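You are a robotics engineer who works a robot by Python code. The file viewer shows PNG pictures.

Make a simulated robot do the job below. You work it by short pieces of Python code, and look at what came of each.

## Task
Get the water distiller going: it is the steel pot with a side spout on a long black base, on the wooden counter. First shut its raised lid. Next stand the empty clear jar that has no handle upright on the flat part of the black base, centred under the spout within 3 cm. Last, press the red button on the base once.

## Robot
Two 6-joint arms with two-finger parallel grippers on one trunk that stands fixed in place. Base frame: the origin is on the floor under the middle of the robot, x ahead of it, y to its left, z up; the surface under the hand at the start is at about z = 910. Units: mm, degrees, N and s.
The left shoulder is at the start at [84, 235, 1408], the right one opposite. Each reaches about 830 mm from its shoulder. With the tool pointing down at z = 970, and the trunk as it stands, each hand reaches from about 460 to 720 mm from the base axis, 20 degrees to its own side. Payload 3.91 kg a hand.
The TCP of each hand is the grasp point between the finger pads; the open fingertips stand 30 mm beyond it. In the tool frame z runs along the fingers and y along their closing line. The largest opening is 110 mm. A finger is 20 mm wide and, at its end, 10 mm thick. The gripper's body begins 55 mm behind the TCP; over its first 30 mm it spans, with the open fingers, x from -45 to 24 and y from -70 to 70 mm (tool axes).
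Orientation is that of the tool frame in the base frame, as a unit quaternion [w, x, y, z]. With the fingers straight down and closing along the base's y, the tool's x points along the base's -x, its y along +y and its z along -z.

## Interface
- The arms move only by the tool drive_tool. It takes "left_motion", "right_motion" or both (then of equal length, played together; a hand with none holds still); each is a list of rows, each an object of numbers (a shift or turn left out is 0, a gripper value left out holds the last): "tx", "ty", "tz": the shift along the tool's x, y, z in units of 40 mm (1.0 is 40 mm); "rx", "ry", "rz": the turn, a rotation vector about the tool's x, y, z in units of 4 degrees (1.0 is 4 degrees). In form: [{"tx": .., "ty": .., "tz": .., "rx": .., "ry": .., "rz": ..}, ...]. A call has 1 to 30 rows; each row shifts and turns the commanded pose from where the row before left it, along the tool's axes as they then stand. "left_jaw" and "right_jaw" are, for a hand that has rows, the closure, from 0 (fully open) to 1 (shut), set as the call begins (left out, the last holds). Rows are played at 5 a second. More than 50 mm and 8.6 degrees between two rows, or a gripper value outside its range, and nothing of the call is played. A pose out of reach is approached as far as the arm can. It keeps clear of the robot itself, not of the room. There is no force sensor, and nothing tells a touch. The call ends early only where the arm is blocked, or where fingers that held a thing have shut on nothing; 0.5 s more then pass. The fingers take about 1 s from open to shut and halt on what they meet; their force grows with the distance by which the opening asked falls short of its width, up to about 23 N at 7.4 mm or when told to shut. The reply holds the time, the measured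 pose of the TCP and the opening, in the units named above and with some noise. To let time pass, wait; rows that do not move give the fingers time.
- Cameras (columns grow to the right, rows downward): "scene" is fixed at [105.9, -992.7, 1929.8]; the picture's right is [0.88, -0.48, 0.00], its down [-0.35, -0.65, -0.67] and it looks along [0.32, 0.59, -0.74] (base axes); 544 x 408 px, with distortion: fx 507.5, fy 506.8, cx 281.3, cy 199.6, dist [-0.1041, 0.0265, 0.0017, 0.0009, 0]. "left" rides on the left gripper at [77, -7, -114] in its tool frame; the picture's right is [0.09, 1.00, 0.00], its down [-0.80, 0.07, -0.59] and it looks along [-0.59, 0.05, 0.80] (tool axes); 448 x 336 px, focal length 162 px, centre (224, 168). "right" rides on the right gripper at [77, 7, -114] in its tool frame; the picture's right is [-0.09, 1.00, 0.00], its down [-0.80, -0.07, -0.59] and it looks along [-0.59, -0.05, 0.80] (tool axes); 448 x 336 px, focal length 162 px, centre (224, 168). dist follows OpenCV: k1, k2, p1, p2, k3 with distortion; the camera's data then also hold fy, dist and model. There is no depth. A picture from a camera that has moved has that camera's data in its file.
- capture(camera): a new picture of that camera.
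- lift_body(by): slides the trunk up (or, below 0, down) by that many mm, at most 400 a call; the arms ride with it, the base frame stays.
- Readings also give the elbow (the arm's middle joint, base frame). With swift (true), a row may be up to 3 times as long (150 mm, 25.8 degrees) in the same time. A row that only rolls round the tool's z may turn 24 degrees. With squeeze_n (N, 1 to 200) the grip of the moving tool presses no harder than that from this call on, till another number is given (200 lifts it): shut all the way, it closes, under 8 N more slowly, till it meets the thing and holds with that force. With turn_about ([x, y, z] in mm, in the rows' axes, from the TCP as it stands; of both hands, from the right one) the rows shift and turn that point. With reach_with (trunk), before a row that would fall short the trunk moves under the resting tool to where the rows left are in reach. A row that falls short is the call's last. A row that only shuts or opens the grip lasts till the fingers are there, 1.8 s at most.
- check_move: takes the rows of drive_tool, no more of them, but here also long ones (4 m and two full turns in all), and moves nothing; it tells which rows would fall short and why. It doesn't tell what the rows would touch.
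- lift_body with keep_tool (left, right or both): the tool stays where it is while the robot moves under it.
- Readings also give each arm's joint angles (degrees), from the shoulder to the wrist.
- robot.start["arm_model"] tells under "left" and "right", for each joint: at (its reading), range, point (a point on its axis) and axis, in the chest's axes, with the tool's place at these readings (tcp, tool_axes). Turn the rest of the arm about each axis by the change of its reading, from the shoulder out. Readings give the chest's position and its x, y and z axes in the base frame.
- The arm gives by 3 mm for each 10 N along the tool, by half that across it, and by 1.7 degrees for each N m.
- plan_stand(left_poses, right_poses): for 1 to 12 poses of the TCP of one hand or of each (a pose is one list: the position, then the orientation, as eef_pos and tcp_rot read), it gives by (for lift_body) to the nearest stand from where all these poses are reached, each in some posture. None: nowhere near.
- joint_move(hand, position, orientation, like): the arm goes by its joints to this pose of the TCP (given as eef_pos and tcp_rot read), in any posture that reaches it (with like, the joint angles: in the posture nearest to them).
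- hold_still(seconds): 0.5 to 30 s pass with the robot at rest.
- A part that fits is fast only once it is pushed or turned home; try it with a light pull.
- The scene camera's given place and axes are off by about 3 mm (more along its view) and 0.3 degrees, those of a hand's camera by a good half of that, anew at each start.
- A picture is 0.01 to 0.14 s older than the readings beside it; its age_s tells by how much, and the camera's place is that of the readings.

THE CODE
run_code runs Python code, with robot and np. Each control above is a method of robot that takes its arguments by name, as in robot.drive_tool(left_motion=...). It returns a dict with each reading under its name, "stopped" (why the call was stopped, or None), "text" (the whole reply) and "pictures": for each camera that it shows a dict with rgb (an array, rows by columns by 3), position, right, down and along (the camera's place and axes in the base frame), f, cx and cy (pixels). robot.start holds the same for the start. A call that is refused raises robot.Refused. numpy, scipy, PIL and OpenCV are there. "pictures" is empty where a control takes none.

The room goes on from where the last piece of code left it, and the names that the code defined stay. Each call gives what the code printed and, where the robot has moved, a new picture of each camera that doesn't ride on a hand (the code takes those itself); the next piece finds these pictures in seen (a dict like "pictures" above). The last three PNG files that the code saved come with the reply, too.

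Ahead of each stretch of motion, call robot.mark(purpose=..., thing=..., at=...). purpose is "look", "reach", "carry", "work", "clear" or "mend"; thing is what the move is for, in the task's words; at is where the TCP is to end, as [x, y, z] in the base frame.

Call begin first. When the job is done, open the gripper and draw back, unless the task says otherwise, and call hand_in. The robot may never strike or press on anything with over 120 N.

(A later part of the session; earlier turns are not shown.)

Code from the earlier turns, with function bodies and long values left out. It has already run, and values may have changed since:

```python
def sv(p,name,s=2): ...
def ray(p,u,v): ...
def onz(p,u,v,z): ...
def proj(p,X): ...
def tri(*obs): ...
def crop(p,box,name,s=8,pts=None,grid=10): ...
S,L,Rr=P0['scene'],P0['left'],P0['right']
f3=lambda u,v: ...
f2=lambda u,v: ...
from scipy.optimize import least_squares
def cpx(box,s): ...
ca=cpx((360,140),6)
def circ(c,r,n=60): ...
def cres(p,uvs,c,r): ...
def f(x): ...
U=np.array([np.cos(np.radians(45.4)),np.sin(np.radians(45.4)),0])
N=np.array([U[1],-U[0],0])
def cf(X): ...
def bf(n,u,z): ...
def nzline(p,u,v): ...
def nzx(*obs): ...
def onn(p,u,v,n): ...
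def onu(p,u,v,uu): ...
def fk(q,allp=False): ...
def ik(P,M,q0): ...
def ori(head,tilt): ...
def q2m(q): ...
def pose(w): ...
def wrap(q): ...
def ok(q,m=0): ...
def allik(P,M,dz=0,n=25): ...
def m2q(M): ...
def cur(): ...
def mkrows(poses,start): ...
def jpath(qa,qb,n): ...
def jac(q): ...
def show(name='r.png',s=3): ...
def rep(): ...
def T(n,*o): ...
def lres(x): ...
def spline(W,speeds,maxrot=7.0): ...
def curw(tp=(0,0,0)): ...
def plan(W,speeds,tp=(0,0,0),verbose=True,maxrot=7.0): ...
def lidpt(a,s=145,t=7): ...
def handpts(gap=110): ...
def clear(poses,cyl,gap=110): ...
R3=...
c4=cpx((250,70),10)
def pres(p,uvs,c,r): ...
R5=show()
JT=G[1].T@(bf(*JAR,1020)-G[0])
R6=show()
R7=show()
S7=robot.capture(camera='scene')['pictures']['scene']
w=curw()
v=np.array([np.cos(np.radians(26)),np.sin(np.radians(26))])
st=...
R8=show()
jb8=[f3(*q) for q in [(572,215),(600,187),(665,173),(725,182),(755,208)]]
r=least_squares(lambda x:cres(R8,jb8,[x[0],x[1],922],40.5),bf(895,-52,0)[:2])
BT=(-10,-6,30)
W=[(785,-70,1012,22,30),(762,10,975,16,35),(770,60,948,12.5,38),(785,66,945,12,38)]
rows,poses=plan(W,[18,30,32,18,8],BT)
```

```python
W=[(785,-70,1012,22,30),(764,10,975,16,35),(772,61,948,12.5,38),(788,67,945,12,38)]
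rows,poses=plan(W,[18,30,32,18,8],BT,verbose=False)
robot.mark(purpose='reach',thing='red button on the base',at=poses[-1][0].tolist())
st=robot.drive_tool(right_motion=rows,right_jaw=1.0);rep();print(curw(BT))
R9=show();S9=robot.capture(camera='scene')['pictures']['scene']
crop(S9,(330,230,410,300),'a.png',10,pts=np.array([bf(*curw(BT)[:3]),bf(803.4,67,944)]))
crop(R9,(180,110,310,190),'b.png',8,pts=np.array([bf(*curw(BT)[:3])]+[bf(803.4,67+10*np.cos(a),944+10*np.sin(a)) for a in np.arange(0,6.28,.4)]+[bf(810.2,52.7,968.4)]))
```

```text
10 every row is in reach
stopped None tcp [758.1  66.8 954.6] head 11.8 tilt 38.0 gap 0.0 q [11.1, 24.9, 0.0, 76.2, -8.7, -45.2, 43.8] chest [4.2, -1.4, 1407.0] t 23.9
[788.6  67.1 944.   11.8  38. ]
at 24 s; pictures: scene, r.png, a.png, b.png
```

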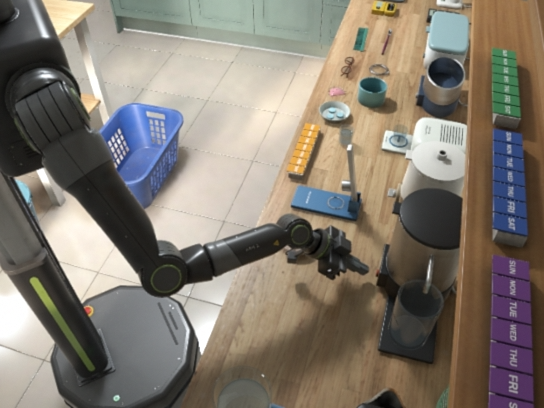

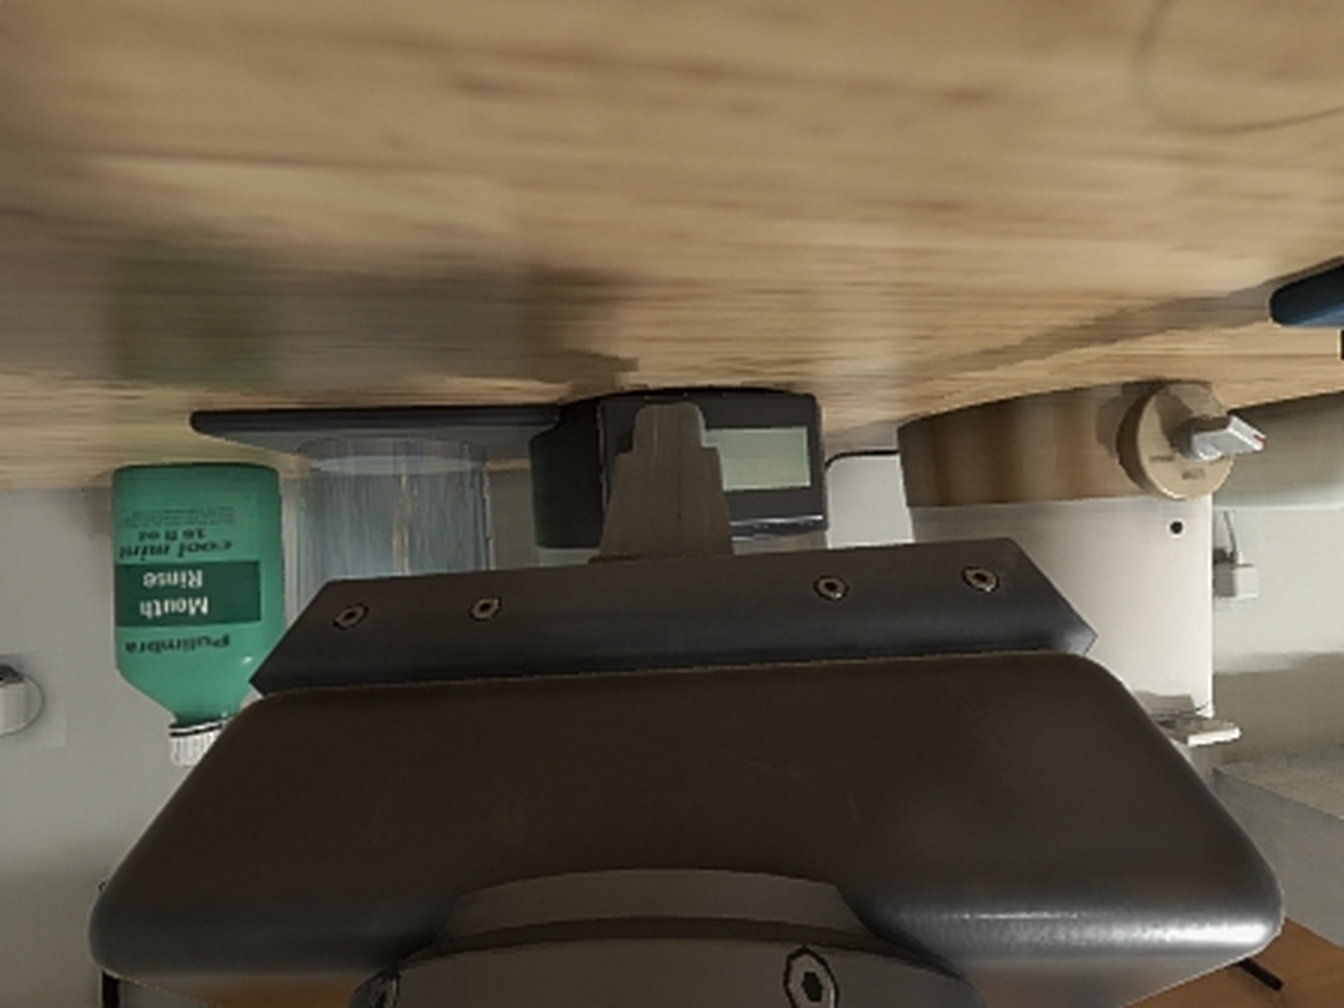

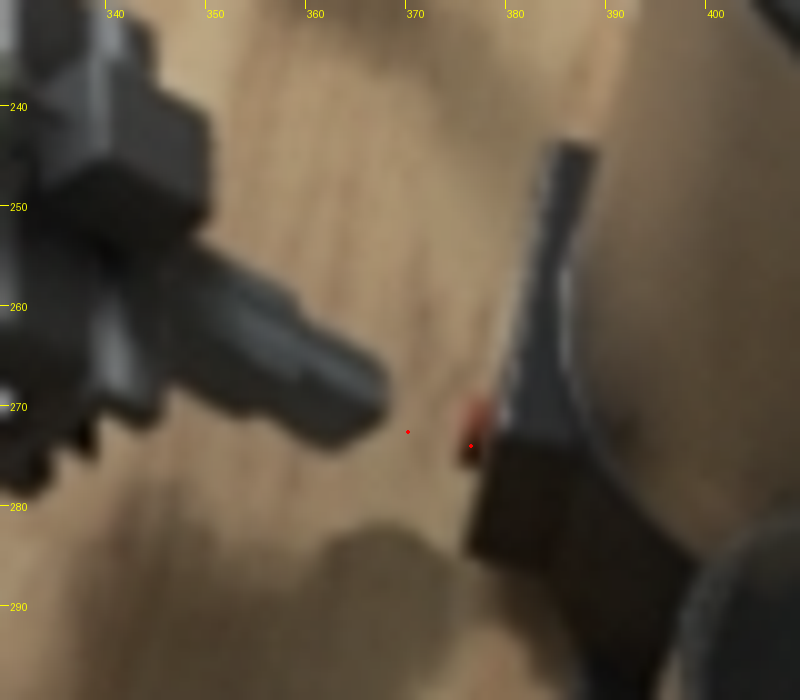

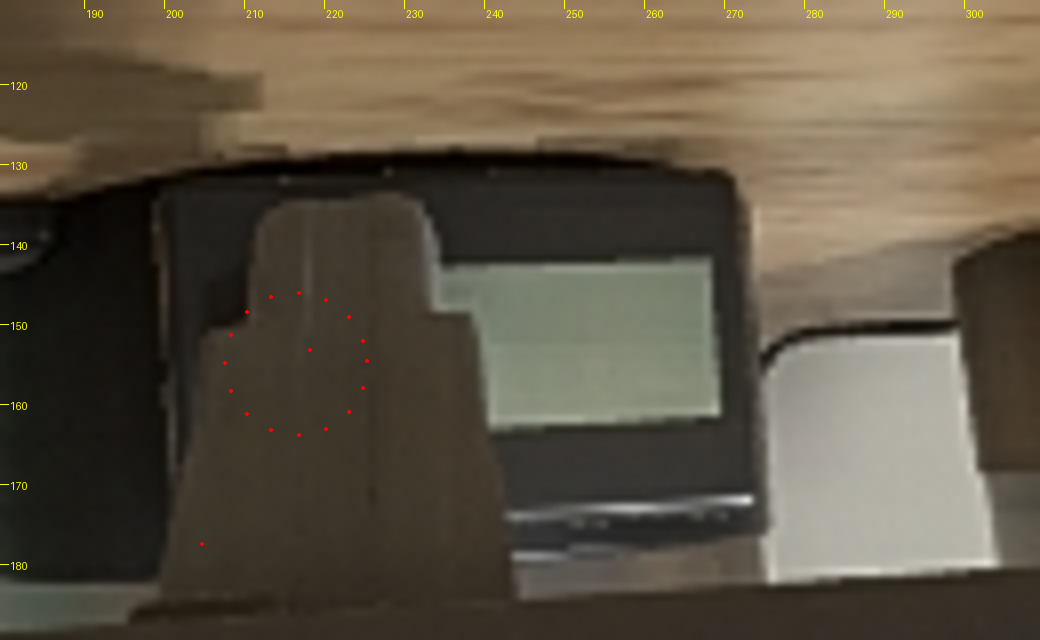

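```python
P,M=cur()
poses=[(P+N*d-U*d/24,M) for d in [7,13,17.5,21,23.5]]
robot.mark(purpose='work',thing='press the red button on the base',at=poses[-1][0].tolist())
st=robot.drive_tool(right_motion=mkrows(poses,(P,M)));rep();print(curw(BT),'aim',cf(poses[-1][0]))
R10=show();S10=robot.capture(camera='scene')['pictures']['scene']
crop(S10,(330,230,410,300),'a.png',10)
```

```text
stopped None tcp [777.7  66.7 955.2] head 11.8 tilt 38.2 gap 0.0 q [14.0, 26.2, 0.0, 71.0, -6.8, -42.8, 42.8] chest [1.7, 0.4, 1407.7] t 25.2
[808.1  67.  944.5  11.8  38.2] aim [781.6  65.8 954.6]
at 25 s; pictures: scene, r.png, a.png
```

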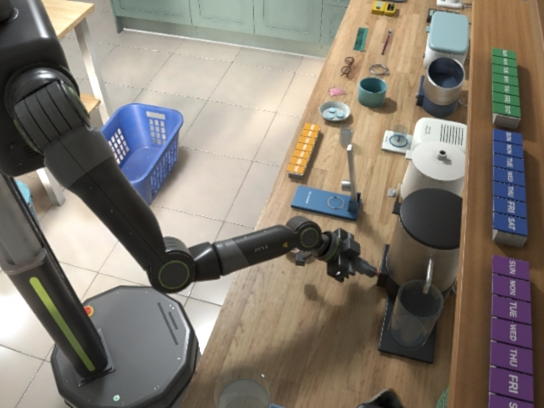

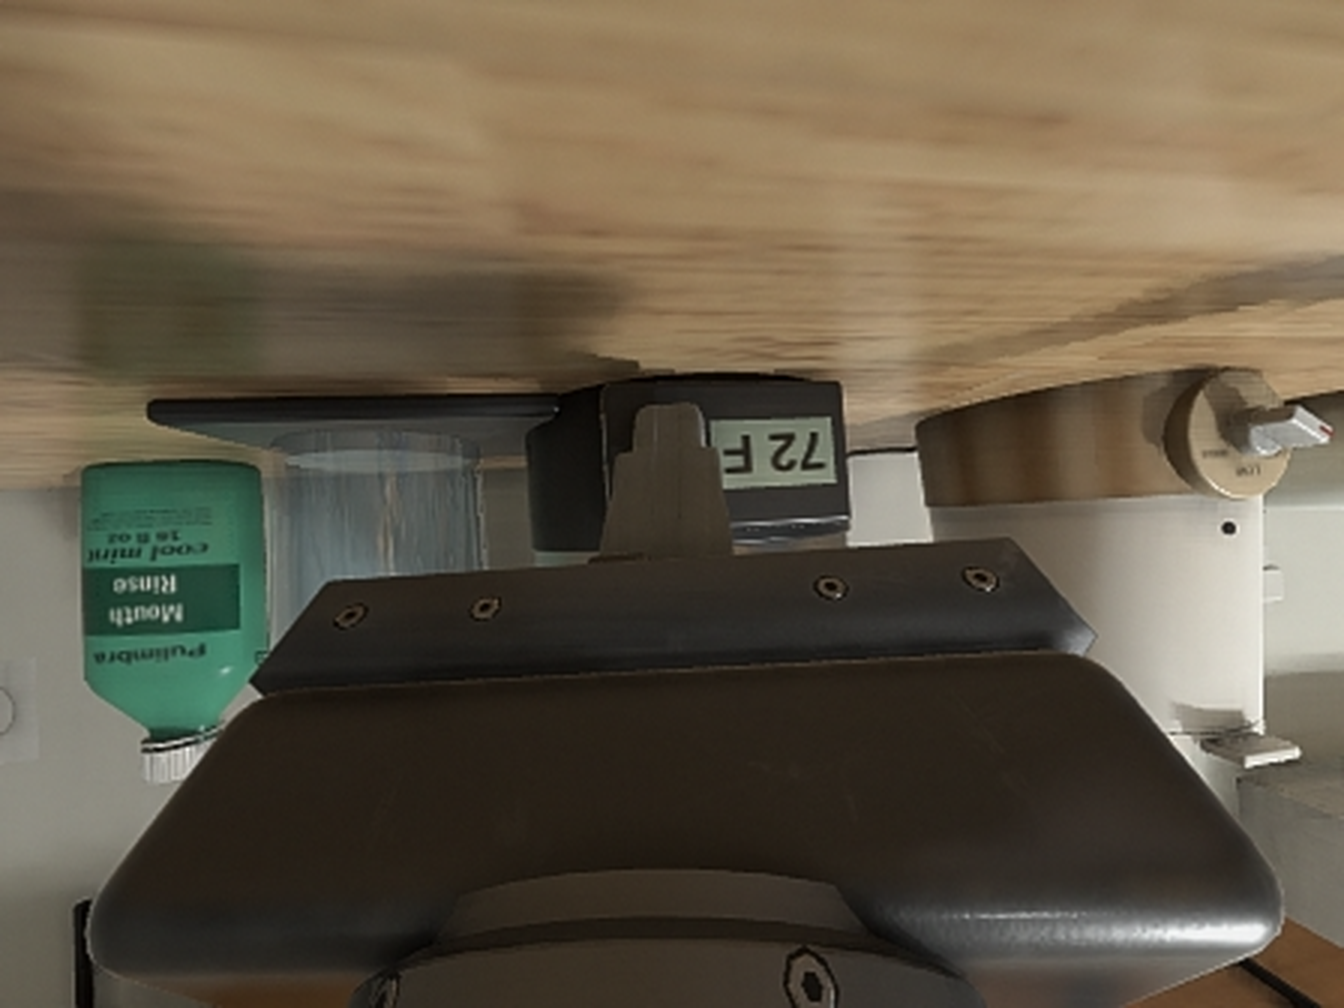

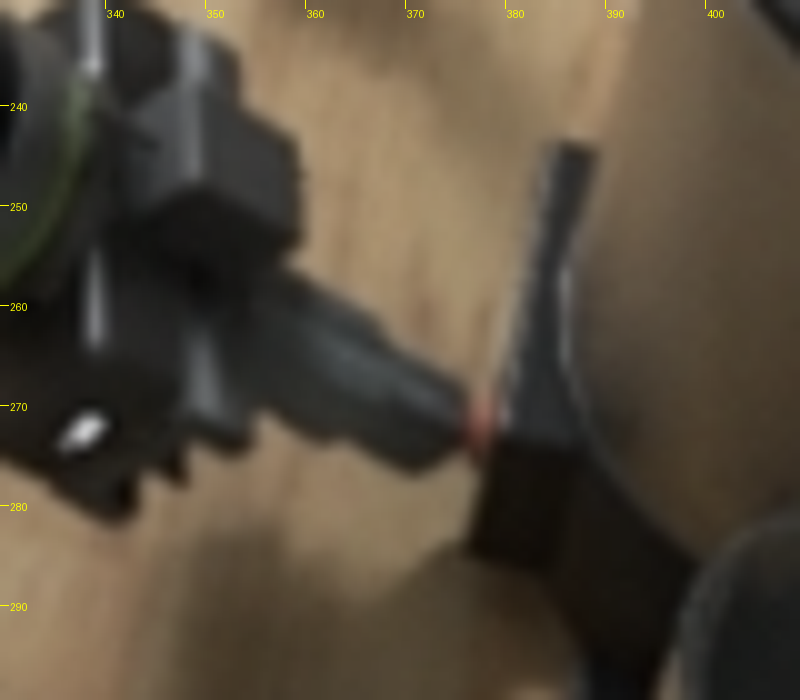

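```python
w=curw()
W=[(w[0]-28,w[1]-3,w[2]+6,12,38),(700,45,1010,12,37),(655,25,1060,12,36)]
rows,poses=plan(W,[18,24,34,18])
print(clear(poses,(598,122,45,910,938)))
robot.mark(purpose='clear',thing='red button on the base',at=poses[-1][0].tolist())
st=robot.drive_tool(right_motion=rows,right_jaw=0.0);rep()
R11=show();S11=robot.capture(camera='scene')['pictures']['scene'];sv(S11,'s.png',3)
```

```text
[759.1  65.  958.3  12.   38.1] q [ 11.5  25.3   0.   75.7  -7.9 -45.2  43.8] True elb [ 390.1 -150.9 1102.7]
[738.4  61.1 967.4  12.   37.8] q [  8.3  24.8   0.   82.2  -8.7 -48.4  44.1] True elb [ 375.1 -163.7 1097.1]
[720.3  54.2 985.7  12.   37.5] q [  5.2  25.3   0.   89.6  -8.4 -52.6  44.2] True elb [ 364.  -179.5 1095.1]
[ 701.8   45.7 1008.1   12.    37. ] q [  2.3  26.3   0.   97.4  -7.8 -57.2  44.3] True elb [ 355.  -196.6 1095.5]
[ 682.3   37.5 1029.    12.    36.6] q [ -0.4  27.1   0.  104.5  -7.5 -61.5  44.7] True elb [ 346.2 -212.2 1096.7]
[ 667.    30.7 1046.1   12.    36.3] q [ -2.4  28.    0.  110.   -7.2 -64.8  45.1] True elb [ 340.7 -224.5 1098.8]
[ 655.   25. 1060.   12.   36.] q [ -3.9  28.8   0.  114.3  -6.9 -67.5  45.5] True elb [ 337.4 -234.1 1101.2]
7 every row is in reach
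[33.4 42.6 59.4 72.9 79.2 88.3 99. ]
stopped None tcp [ 657.1   23.1 1058.8] head 12.3 tilt 35.7 gap 109.5 q [-4.3, 29.3, 0.0, 114.2, -6.7, -66.6, 45.9] chest [3.2, 0.2, 1407.8] t 27.6
at 28 s; pictures: scene, r.png, s.png
```

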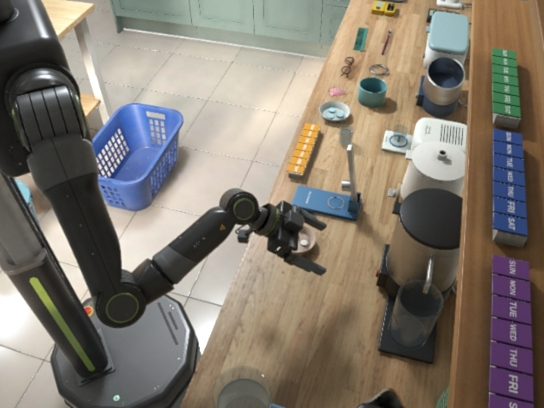

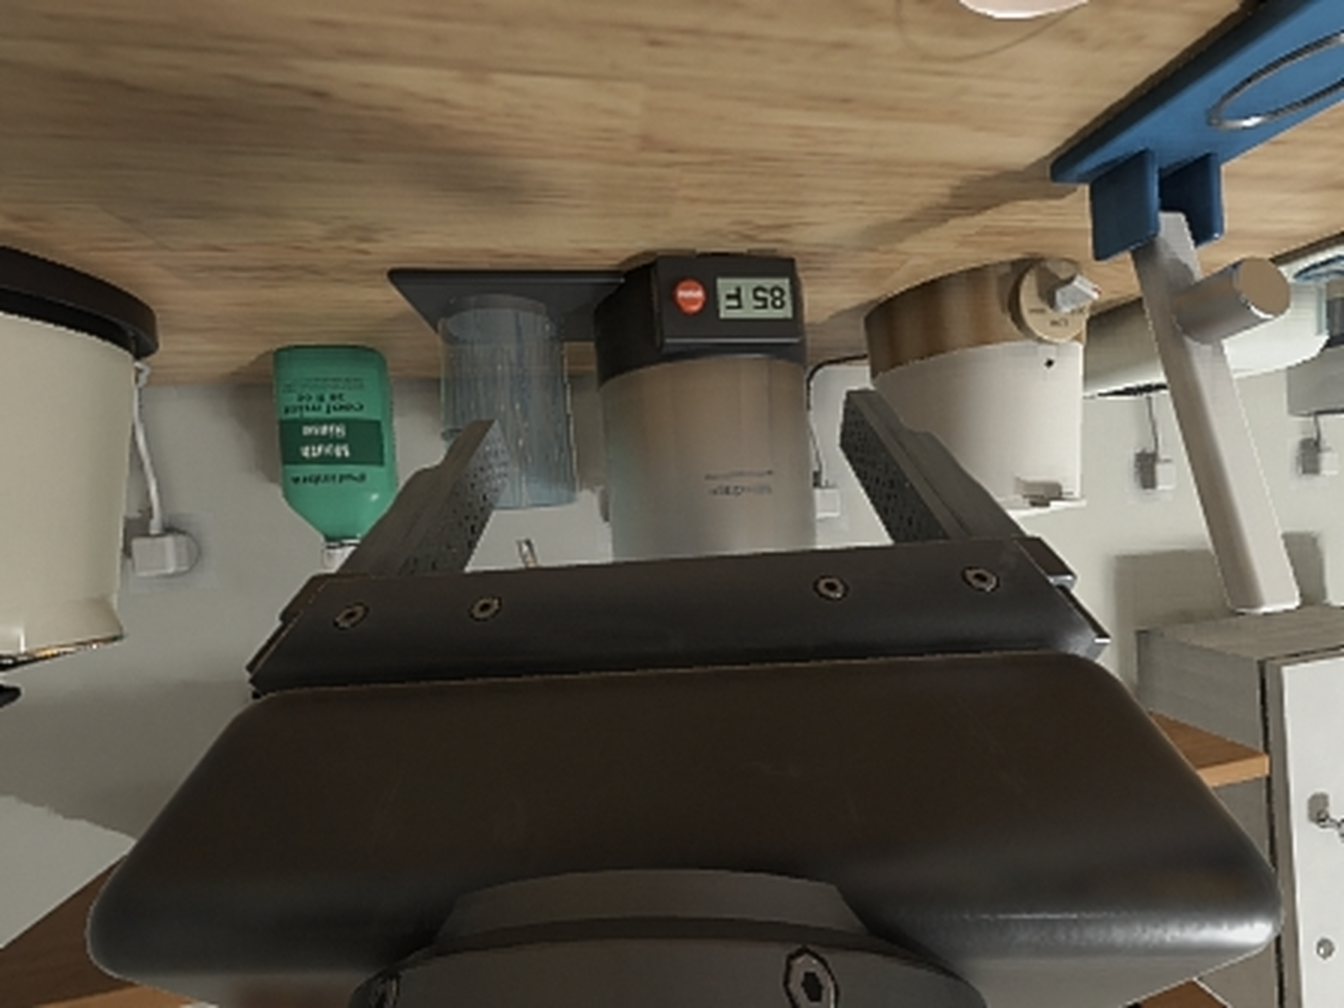

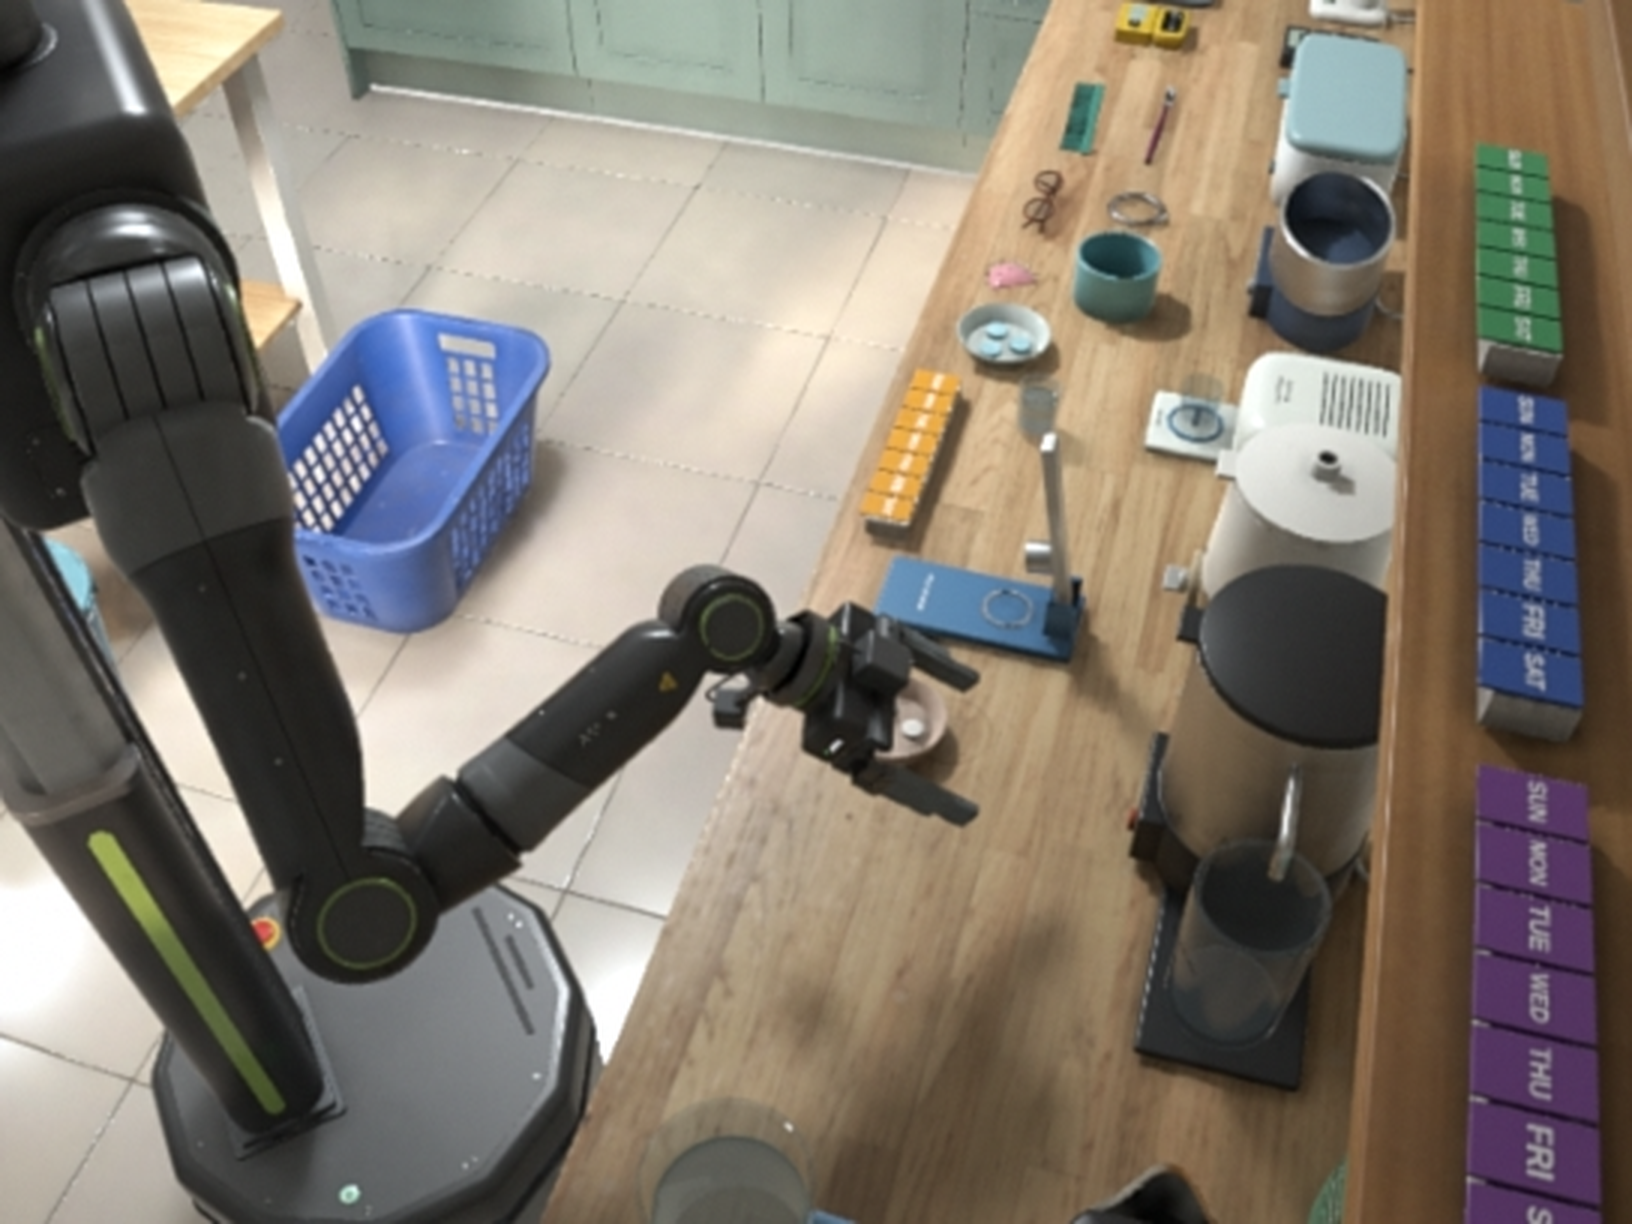

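Request:
hand_in()

```text
Handed in.
```

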